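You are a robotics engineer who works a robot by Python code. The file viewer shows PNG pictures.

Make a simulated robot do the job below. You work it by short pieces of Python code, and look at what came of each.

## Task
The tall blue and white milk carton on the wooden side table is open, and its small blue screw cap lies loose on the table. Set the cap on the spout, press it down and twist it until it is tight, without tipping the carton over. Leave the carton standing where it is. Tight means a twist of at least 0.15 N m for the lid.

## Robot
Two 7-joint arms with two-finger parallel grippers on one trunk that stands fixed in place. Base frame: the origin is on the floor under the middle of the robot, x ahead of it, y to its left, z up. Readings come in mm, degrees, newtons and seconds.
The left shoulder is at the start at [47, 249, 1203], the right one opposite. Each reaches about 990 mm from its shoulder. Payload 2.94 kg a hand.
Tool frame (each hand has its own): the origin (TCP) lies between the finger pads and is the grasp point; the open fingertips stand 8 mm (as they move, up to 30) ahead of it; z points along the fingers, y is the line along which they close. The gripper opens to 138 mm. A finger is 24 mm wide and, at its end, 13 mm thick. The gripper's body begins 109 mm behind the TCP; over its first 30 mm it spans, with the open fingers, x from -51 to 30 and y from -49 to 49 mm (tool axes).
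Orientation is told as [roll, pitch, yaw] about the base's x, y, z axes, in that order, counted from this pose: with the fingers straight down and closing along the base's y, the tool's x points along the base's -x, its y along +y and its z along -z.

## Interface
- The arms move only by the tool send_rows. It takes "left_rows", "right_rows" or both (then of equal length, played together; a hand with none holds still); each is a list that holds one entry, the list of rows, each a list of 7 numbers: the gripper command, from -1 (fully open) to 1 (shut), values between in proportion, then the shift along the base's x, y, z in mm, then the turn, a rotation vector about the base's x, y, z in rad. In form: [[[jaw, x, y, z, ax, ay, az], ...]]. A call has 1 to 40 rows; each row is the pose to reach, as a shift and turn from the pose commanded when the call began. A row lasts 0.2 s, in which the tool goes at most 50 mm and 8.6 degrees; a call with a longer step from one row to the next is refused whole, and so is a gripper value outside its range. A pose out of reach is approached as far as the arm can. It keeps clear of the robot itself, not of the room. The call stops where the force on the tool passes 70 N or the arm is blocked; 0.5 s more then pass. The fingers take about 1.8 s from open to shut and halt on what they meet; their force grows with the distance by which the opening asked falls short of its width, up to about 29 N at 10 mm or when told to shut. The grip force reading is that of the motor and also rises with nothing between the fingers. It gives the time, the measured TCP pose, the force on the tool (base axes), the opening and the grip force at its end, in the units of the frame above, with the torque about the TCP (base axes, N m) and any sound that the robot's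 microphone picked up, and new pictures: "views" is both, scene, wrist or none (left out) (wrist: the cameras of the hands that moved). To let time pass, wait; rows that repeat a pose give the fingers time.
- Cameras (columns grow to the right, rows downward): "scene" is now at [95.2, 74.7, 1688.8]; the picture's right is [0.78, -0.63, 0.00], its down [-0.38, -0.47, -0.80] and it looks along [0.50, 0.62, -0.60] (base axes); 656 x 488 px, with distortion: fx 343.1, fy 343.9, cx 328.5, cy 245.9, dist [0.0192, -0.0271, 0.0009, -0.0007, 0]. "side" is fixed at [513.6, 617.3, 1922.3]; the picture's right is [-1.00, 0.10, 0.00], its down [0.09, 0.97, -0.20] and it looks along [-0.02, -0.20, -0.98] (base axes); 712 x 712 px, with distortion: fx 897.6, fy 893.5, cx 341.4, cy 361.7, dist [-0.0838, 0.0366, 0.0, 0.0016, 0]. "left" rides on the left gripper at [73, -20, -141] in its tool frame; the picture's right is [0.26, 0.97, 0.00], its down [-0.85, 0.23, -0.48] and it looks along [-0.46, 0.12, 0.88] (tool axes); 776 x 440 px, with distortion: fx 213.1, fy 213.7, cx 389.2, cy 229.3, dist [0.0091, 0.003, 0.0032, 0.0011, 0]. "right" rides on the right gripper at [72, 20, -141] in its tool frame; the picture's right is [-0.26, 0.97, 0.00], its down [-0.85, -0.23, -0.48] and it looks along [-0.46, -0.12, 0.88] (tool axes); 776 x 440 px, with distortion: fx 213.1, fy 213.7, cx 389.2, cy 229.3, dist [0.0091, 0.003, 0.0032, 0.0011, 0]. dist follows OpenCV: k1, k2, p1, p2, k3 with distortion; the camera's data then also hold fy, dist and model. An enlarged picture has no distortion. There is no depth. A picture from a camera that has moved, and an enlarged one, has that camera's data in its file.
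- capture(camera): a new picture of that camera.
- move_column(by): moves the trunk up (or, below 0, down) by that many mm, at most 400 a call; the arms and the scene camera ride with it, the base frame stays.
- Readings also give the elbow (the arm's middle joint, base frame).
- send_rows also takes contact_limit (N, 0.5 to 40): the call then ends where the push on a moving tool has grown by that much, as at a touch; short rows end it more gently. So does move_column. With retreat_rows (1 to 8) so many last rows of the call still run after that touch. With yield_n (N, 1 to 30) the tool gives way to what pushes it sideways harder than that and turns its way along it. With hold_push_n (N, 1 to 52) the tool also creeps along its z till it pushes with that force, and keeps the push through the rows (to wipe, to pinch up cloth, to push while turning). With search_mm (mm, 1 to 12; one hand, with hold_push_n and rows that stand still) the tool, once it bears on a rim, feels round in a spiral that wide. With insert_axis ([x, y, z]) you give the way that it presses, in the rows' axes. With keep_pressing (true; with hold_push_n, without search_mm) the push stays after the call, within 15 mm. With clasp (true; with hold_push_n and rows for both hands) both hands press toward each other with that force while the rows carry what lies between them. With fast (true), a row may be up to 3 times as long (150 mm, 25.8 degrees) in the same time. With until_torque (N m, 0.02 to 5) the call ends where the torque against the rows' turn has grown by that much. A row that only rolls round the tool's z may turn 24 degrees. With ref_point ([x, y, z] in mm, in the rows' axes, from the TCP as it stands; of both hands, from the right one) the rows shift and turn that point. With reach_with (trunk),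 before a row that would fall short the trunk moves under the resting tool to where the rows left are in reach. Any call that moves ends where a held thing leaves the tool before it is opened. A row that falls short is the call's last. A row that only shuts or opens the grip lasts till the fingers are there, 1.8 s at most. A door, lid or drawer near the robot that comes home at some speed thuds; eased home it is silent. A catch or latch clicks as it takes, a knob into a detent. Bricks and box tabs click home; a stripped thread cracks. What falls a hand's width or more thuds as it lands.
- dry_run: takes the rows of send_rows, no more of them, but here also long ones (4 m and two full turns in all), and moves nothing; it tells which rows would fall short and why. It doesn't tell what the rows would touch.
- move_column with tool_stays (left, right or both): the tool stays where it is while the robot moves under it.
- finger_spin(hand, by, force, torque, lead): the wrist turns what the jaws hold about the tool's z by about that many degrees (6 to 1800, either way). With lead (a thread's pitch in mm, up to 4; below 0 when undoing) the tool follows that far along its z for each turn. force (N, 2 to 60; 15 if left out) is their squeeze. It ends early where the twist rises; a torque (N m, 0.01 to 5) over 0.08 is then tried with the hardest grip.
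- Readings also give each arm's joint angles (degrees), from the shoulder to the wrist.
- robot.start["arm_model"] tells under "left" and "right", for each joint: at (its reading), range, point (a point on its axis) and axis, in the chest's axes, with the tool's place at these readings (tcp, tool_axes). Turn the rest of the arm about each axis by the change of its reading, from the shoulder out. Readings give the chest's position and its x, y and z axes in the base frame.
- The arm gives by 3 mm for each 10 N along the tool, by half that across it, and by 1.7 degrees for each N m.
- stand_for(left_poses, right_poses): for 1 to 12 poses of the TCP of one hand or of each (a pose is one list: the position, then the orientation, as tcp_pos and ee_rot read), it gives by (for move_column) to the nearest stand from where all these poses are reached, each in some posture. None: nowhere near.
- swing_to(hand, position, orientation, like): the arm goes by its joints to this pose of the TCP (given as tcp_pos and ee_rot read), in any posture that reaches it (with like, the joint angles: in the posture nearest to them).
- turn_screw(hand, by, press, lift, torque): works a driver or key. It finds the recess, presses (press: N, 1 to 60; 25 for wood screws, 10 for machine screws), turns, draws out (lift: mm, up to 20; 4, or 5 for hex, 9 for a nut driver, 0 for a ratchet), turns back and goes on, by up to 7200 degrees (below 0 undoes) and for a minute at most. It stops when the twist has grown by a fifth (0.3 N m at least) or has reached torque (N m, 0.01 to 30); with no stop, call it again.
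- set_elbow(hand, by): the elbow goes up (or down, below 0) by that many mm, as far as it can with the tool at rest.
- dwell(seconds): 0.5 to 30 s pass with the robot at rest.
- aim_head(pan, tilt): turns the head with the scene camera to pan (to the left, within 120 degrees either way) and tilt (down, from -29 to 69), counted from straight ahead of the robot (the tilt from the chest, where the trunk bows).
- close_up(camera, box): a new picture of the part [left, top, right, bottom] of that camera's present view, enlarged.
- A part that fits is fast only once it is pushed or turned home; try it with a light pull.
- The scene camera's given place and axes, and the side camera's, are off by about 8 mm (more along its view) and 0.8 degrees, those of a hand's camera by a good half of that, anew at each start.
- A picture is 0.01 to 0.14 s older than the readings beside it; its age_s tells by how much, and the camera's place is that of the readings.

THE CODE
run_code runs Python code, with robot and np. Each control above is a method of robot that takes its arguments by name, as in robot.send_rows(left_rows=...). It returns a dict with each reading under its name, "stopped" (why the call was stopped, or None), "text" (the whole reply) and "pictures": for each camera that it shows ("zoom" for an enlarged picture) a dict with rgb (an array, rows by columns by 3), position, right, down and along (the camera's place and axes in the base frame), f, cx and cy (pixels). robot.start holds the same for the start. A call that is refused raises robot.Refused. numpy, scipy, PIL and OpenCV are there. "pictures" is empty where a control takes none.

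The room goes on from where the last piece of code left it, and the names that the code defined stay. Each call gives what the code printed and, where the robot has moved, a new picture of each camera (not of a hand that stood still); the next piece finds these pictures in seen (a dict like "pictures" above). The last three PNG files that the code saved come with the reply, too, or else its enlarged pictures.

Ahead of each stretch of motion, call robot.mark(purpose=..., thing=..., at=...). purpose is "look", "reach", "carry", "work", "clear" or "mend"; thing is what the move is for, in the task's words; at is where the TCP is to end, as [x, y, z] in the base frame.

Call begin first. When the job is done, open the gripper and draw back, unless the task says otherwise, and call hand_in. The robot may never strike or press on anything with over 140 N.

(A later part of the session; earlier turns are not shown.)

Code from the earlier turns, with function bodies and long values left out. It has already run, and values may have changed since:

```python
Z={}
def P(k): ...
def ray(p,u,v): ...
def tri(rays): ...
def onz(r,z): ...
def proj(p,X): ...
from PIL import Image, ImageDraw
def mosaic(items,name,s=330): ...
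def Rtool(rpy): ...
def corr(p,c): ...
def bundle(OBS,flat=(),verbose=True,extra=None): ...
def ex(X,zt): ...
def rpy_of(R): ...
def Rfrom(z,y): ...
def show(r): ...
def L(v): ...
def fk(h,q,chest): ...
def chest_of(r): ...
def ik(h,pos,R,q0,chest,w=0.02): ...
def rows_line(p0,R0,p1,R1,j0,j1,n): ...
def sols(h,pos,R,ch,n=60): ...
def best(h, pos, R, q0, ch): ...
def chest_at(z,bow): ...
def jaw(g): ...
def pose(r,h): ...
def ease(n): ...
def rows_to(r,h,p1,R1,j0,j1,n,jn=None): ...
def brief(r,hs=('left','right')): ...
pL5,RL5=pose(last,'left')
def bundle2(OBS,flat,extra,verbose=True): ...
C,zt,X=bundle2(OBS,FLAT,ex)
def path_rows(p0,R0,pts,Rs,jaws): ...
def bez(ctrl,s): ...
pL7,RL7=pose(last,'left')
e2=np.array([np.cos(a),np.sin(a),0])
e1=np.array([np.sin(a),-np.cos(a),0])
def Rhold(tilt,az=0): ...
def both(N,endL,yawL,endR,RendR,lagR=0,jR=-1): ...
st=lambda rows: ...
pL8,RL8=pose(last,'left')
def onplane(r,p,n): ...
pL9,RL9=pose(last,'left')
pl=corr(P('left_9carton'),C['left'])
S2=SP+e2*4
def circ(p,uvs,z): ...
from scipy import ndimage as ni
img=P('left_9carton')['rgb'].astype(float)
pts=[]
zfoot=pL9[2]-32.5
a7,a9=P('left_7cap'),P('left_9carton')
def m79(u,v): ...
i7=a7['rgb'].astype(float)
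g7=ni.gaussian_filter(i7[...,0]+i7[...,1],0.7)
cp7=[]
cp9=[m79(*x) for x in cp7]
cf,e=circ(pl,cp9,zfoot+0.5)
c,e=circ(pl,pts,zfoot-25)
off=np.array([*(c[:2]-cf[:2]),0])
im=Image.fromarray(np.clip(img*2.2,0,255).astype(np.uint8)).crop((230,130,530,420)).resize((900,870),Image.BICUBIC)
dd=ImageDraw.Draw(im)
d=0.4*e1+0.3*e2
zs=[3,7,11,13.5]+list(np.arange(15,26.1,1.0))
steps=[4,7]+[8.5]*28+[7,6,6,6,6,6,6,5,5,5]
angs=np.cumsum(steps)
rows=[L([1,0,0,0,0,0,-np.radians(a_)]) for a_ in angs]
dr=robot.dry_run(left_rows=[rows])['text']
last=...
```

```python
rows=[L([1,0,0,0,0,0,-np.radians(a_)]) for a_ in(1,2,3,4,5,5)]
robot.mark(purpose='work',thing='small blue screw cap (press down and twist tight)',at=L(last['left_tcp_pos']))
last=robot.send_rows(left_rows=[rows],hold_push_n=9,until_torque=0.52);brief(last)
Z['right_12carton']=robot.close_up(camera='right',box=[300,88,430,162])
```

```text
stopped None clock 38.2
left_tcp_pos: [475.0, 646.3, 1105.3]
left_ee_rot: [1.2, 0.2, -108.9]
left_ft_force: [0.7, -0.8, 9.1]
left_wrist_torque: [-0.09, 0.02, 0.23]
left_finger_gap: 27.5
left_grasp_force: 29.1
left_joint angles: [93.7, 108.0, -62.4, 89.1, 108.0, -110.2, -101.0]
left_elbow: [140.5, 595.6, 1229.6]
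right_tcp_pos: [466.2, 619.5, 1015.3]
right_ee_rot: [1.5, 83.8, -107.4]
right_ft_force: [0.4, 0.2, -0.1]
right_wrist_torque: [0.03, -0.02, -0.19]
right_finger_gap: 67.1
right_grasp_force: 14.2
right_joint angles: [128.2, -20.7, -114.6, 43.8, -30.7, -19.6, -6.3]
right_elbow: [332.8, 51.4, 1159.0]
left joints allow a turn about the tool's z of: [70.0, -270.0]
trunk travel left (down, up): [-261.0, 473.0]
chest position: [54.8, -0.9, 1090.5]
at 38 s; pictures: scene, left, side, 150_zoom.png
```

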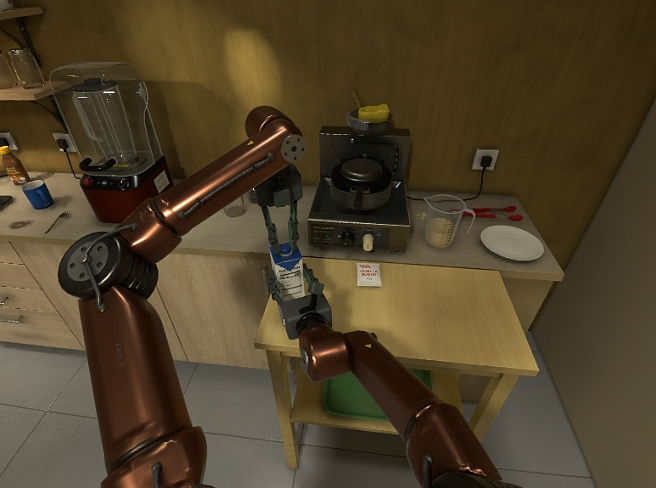

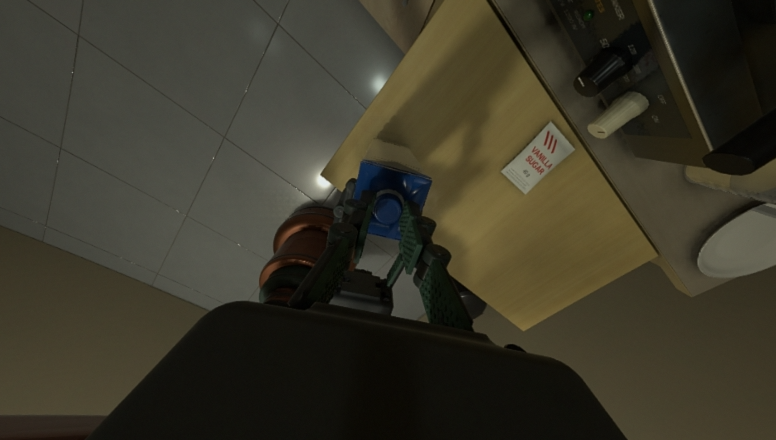

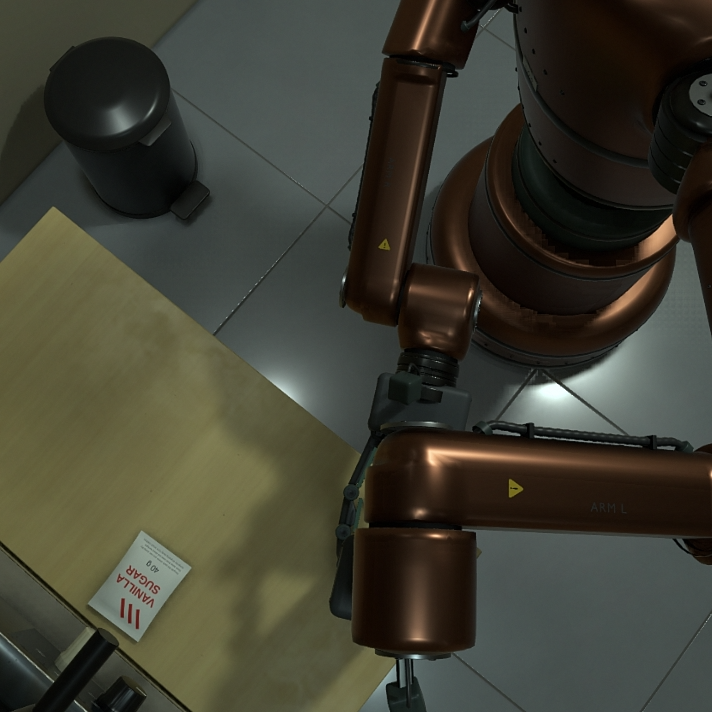

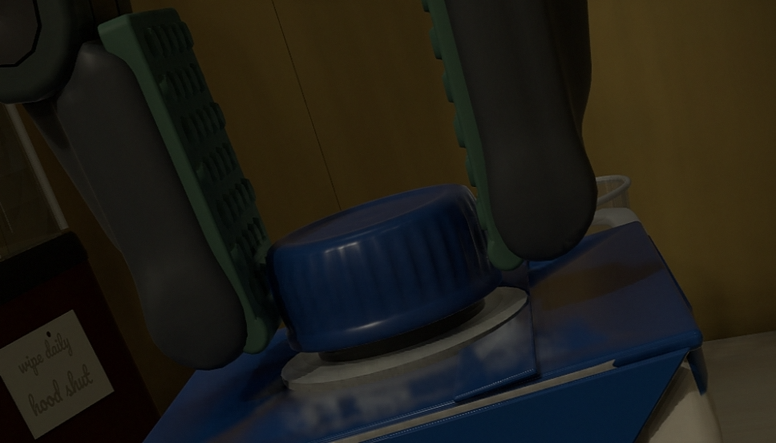

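```python
pc=corr(P('right_12carton'),C['right'])
im=Image.fromarray(np.clip(P('right_12carton')['rgb']*2.5,0,255).astype(np.uint8)).crop((230,150,570,420)).resize((1020,810),Image.BICUBIC);dd=ImageDraw.Draw(im)
fl=[onplane(ray(pc,*uv),S2,e2) for uv in((281,375),(528,295))];c0=(fl[0]+fl[1])/2;print(c0)
for dz,rad,col in((0,16.1,(255,255,0)),(3.2,13.65,(0,255,0)),(10.2,10.8,(255,0,0)),(13.2,12.4,(0,255,255))):
    for a_ in np.linspace(0,6.28,50):
        u,v=proj(pc,c0+[0,0,dz]+rad*np.array([np.cos(a_),np.sin(a_),0]));u=(u+.5-230)*3;v=(v+.5-150)*3;dd.ellipse([u-1.5,v-1.5,u+1.5,v+1.5],fill=col)
im.save('chk.png')
W=Image.new('RGB',(1020,900))
for i,k in enumerate(('right_11carton','right_12carton')):
    W.paste(Image.fromarray(np.clip(P(k)['rgb']*3.0,0,255).astype(np.uint8)).crop((230,200,570,350)).resize((1020,450),Image.BICUBIC),(0,450*i))
W.save('cmp.png')
```

```text
[ 474.38  650.55 1065.77]
at 38 s; pictures: chk.png, cmp.png
```

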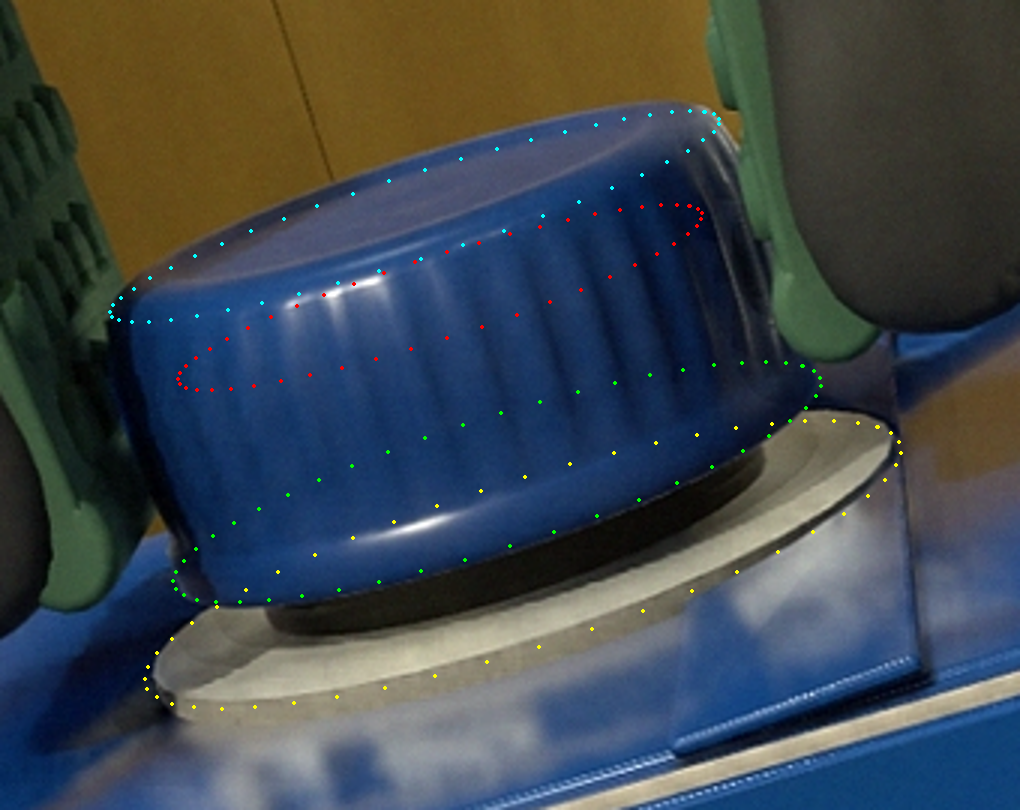

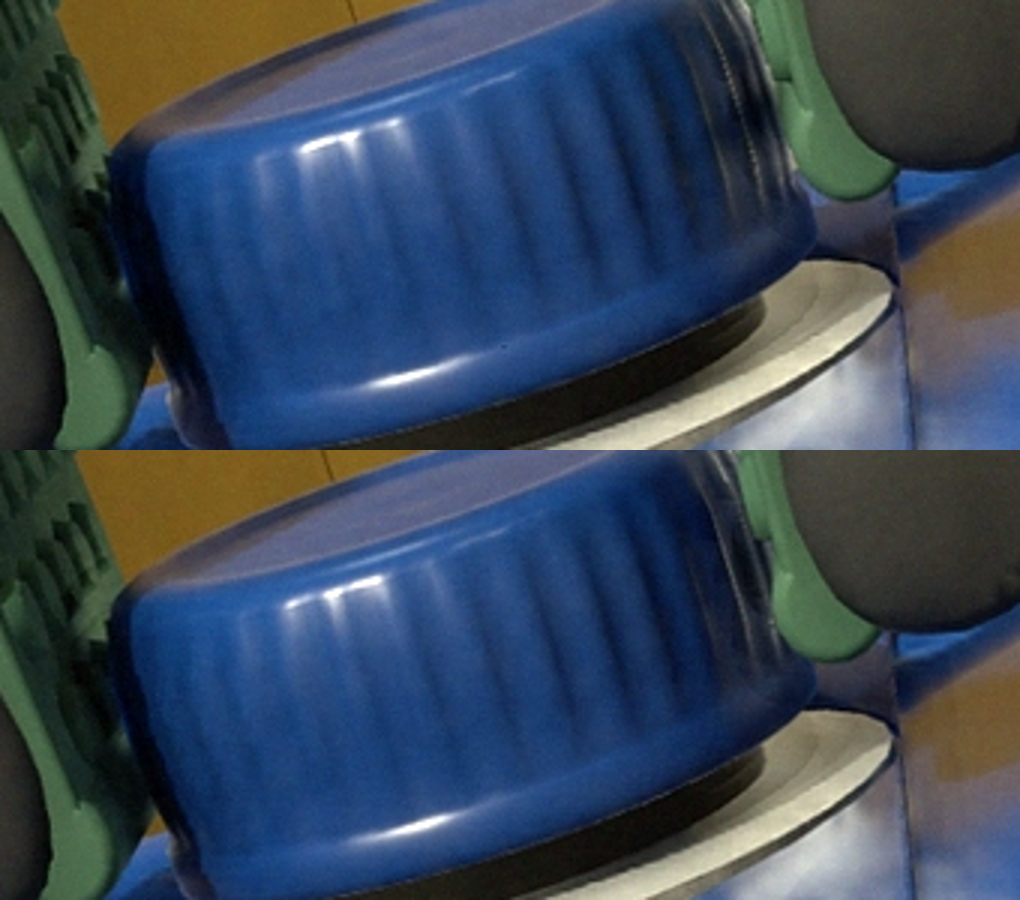

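```python
rows=[L([1,0,0,0,0,0,-np.radians(a_)]) for a_ in(1,2,3,4,4)]
robot.mark(purpose='work',thing='small blue screw cap (press down and twist tight)',at=L(last['left_tcp_pos']))
last=robot.send_rows(left_rows=[rows],hold_push_n=9);brief(last)
Z['right_13carton']=robot.close_up(camera='right',box=[300,88,430,162])
```

```text
stopped None clock 39.4
left_tcp_pos: [475.0, 646.3, 1105.2]
left_ee_rot: [1.2, 0.4, -112.6]
left_ft_force: [1.8, -0.1, 8.8]
left_wrist_torque: [-0.07, -0.04, 0.25]
left_finger_gap: 27.5
left_grasp_force: 29.0
left_joint angles: [93.5, 108.0, -62.2, 89.2, 108.0, -110.2, -104.6]
left_elbow: [140.5, 595.6, 1229.6]
right_tcp_pos: [466.1, 619.5, 1015.3]
right_ee_rot: [1.3, 83.9, -107.8]
right_ft_force: [-2.6, -1.2, 0.0]
right_wrist_torque: [-0.11, 0.04, -0.15]
right_finger_gap: 67.1
right_grasp_force: 14.4
right_joint angles: [128.3, -20.7, -114.7, 43.9, -30.2, -19.7, -6.4]
right_elbow: [333.4, 49.6, 1165.3]
left joints allow a turn about the tool's z of: [60.0, -270.0]
trunk travel left (down, up): [-261.0, 473.0]
chest position: [54.8, -0.9, 1090.5]
at 39 s; pictures: scene, left, side, 153_zoom.png
```

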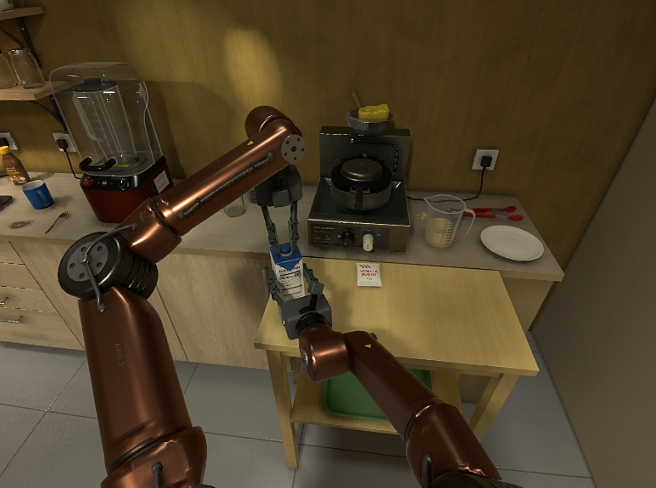

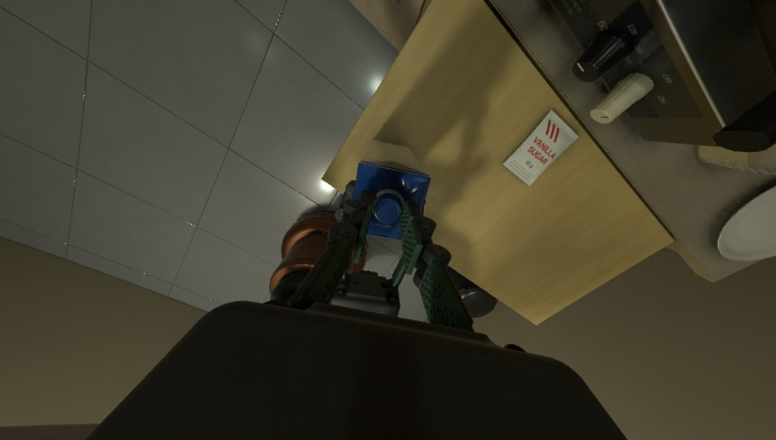

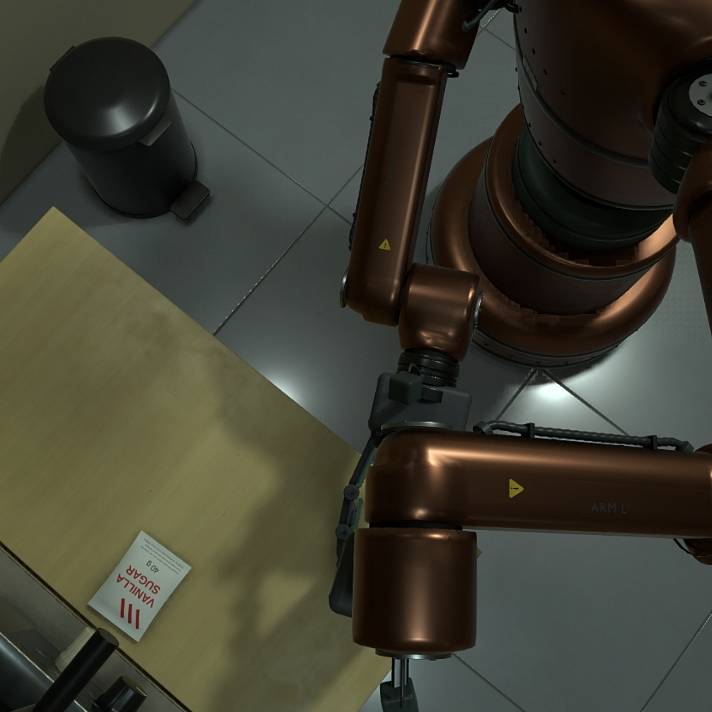

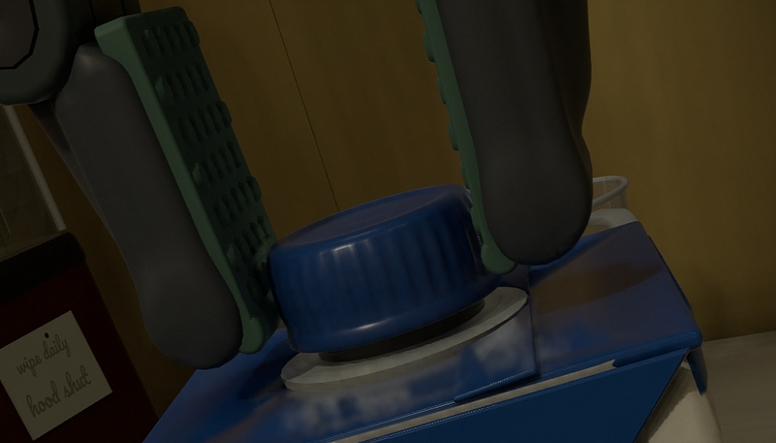

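```python
pl_,_=pose(last,'left');pr_,_=pose(last,'right')
N=16
gl=[42,56,70,84,98,112,126,138]+[138]*8
sl=np.concatenate([[0,0,0],ease(11),[1,1]])
endl=np.array([-35,-55,85.])
rl=[L([jaw(g),*bez([[0,0,0],[0,0,55],endl],s),0,0,0]) for g,s in zip(gl,sl)]
gr_=[62,62,62,76,90,104,118,132]+[138]*8
sr=np.concatenate([np.zeros(7),ease(9)])
endr=-e2*140
rr=[L([jaw(g),*(endr*s),0,0,0]) for g,s in zip(gr_,sr)]
dr=robot.dry_run(left_rows=[rl],right_rows=[rr])['text'];print(dr)
if dr.startswith('every'):
    robot.mark(purpose='clear',thing='small blue screw cap and milk carton',at=L(pl_+endl))
    last=robot.send_rows(left_rows=[rl],right_rows=[rr]);brief(last)
```

```text
left hand would fall short: row 11, 12, 13, 14, 15, 16 (row 11: joint 1, 6 at its end (1 is at the shoulder); short by 10.0 mm and 0.0 degrees; another posture of the arm reaches the last pose; with reach_with the robot looks for a place from which the rows are in reach)
at 39 s; pictures: scene, side
```

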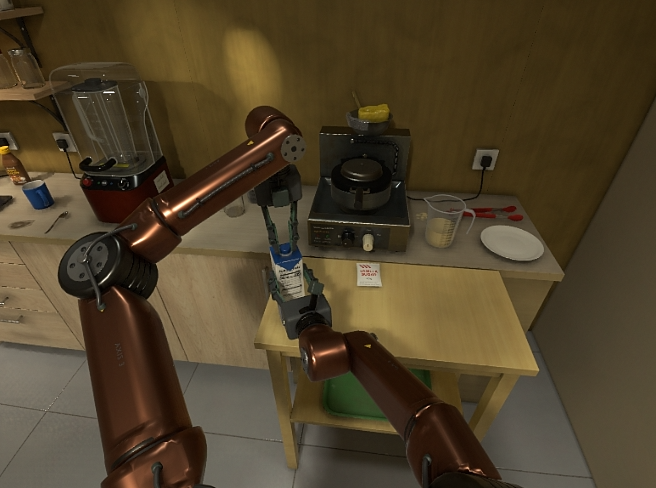

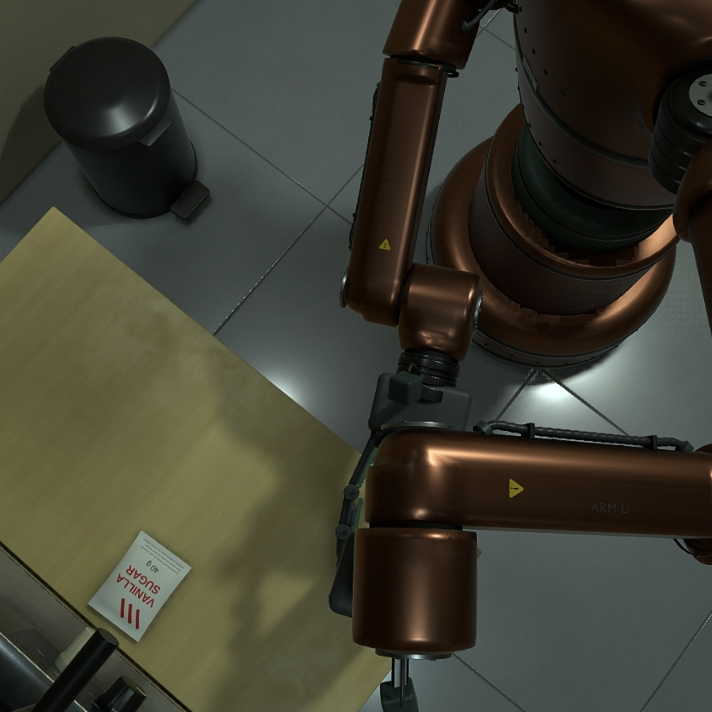

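```python
ok=None
for endl,tl in(([20,-10,80],15),([35,-20,80],20),([50,-40,75],15),([0,0,80],20)):
    endl=np.array(endl,float)
    rl=[L([jaw(g),*bez([[0,0,0],[0,0,45],endl],s),0,-np.radians(tl)*s**1.3,0]) for g,s in zip(gl,sl)]
    dr=robot.dry_run(left_rows=[rl],right_rows=[rr])['text'];print(endl,tl,dr)
    if dr.startswith('every'): ok=rl;break
if ok:
    robot.mark(purpose='clear',thing='small blue screw cap and milk carton',at=L(pl_+endl))
    last=robot.send_rows(left_rows=[ok],right_rows=[rr]);brief(last)
```

```text
[ 20. -10.  80.] 15 every row is in reach
stopped None clock 45.0
left_tcp_pos: [496.8, 635.2, 1181.3]
left_ee_rot: [14.5, 6.0, -112.4]
left_ft_force: [0.2, -0.3, 0.1]
left_wrist_torque: [0.01, -0.01, -0.01]
left_finger_gap: 137.9
left_grasp_force: 0.1
left_joint angles: [97.6, 109.5, -55.3, 89.4, 106.9, -106.7, -103.7]
left_elbow: [129.8, 592.9, 1234.4]
right_tcp_pos: [422.9, 486.2, 1013.4]
right_ee_rot: [2.0, 84.0, -106.8]
right_ft_force: [-0.1, -0.5, -0.3]
right_wrist_torque: [-0.02, 0.01, -0.02]
right_finger_gap: 137.4
right_grasp_force: 0.1
right_joint angles: [139.1, -2.4, -118.0, 89.3, -20.7, -45.4, -13.3]
right_elbow: [358.6, -21.3, 1273.4]
left joints allow a turn about the tool's z of: [60.0, -270.0]
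right joints allow a turn about the tool's z of: [220.0, -200.0]
trunk travel left (down, up): [-261.0, 473.0]
chest position: [56.6, 0.9, 1089.2]
at 45 s; pictures: scene, right, left, side
```

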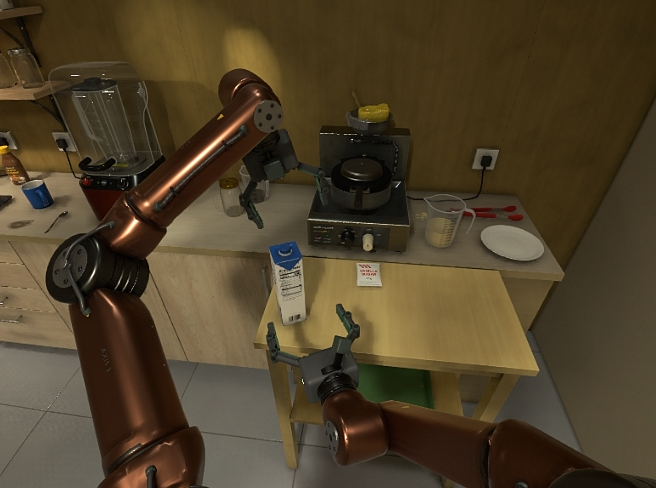

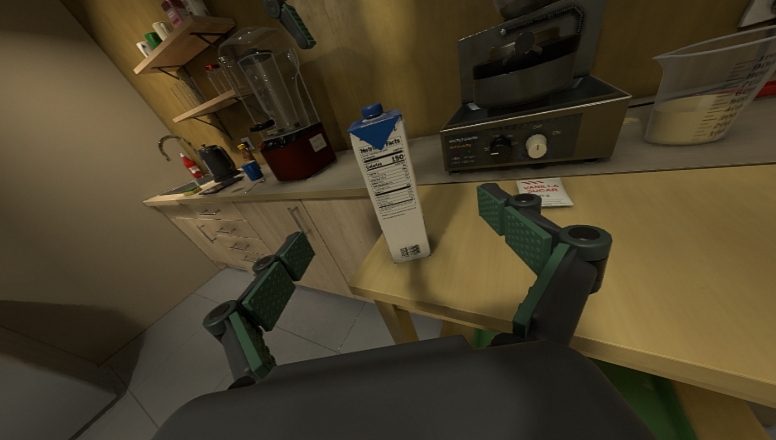

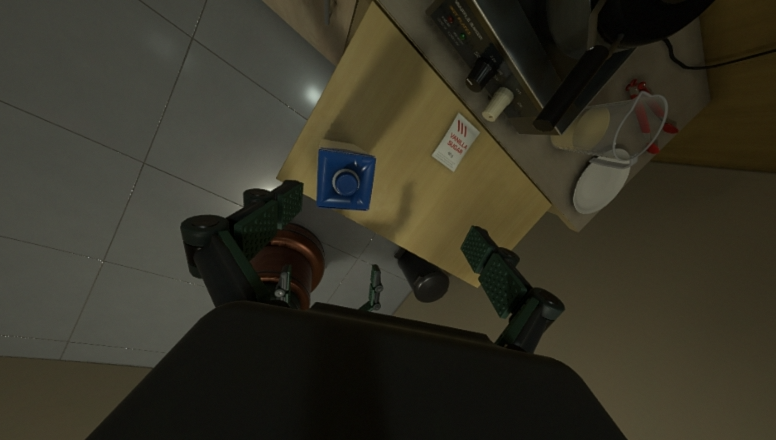

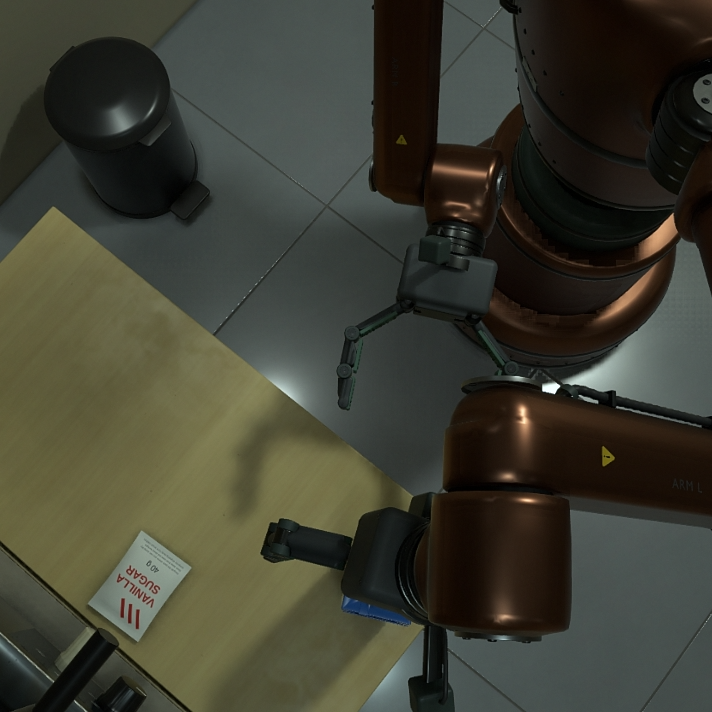

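```python
Z['right_f']=robot.close_up(camera='right',box=[320,92,430,155])
Z['side_f']=robot.close_up(camera='side',box=[323,520,443,640])
Z['scene_f']=robot.close_up(camera='scene',box=[230,235,355,330])
```

```text
at 45 s; pictures: 160_zoom.png, 161_zoom.png, 162_zoom.png
```

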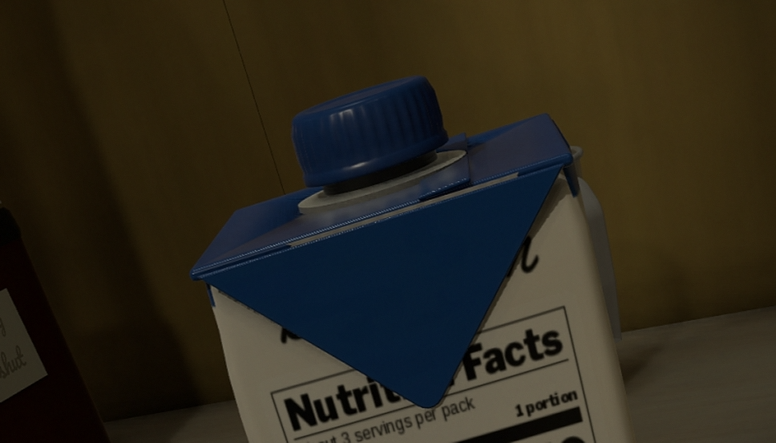

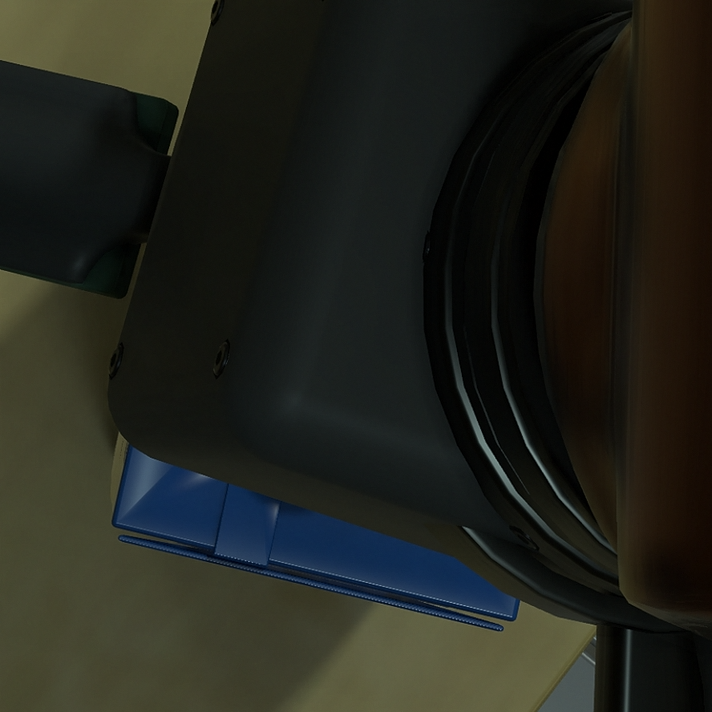

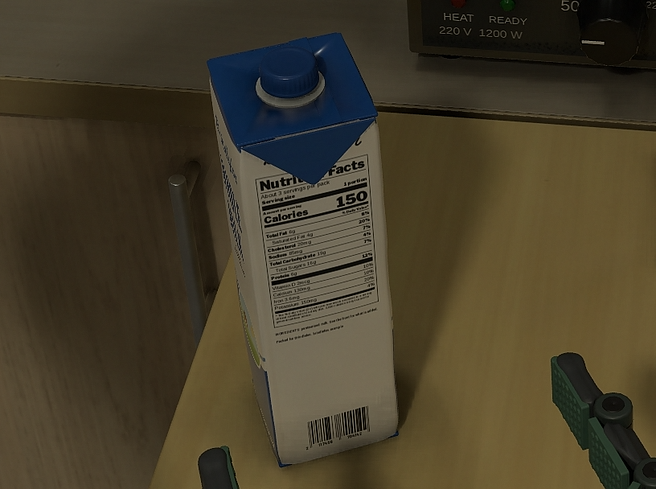

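Request:
hand_in()

```text
Handed in.
```

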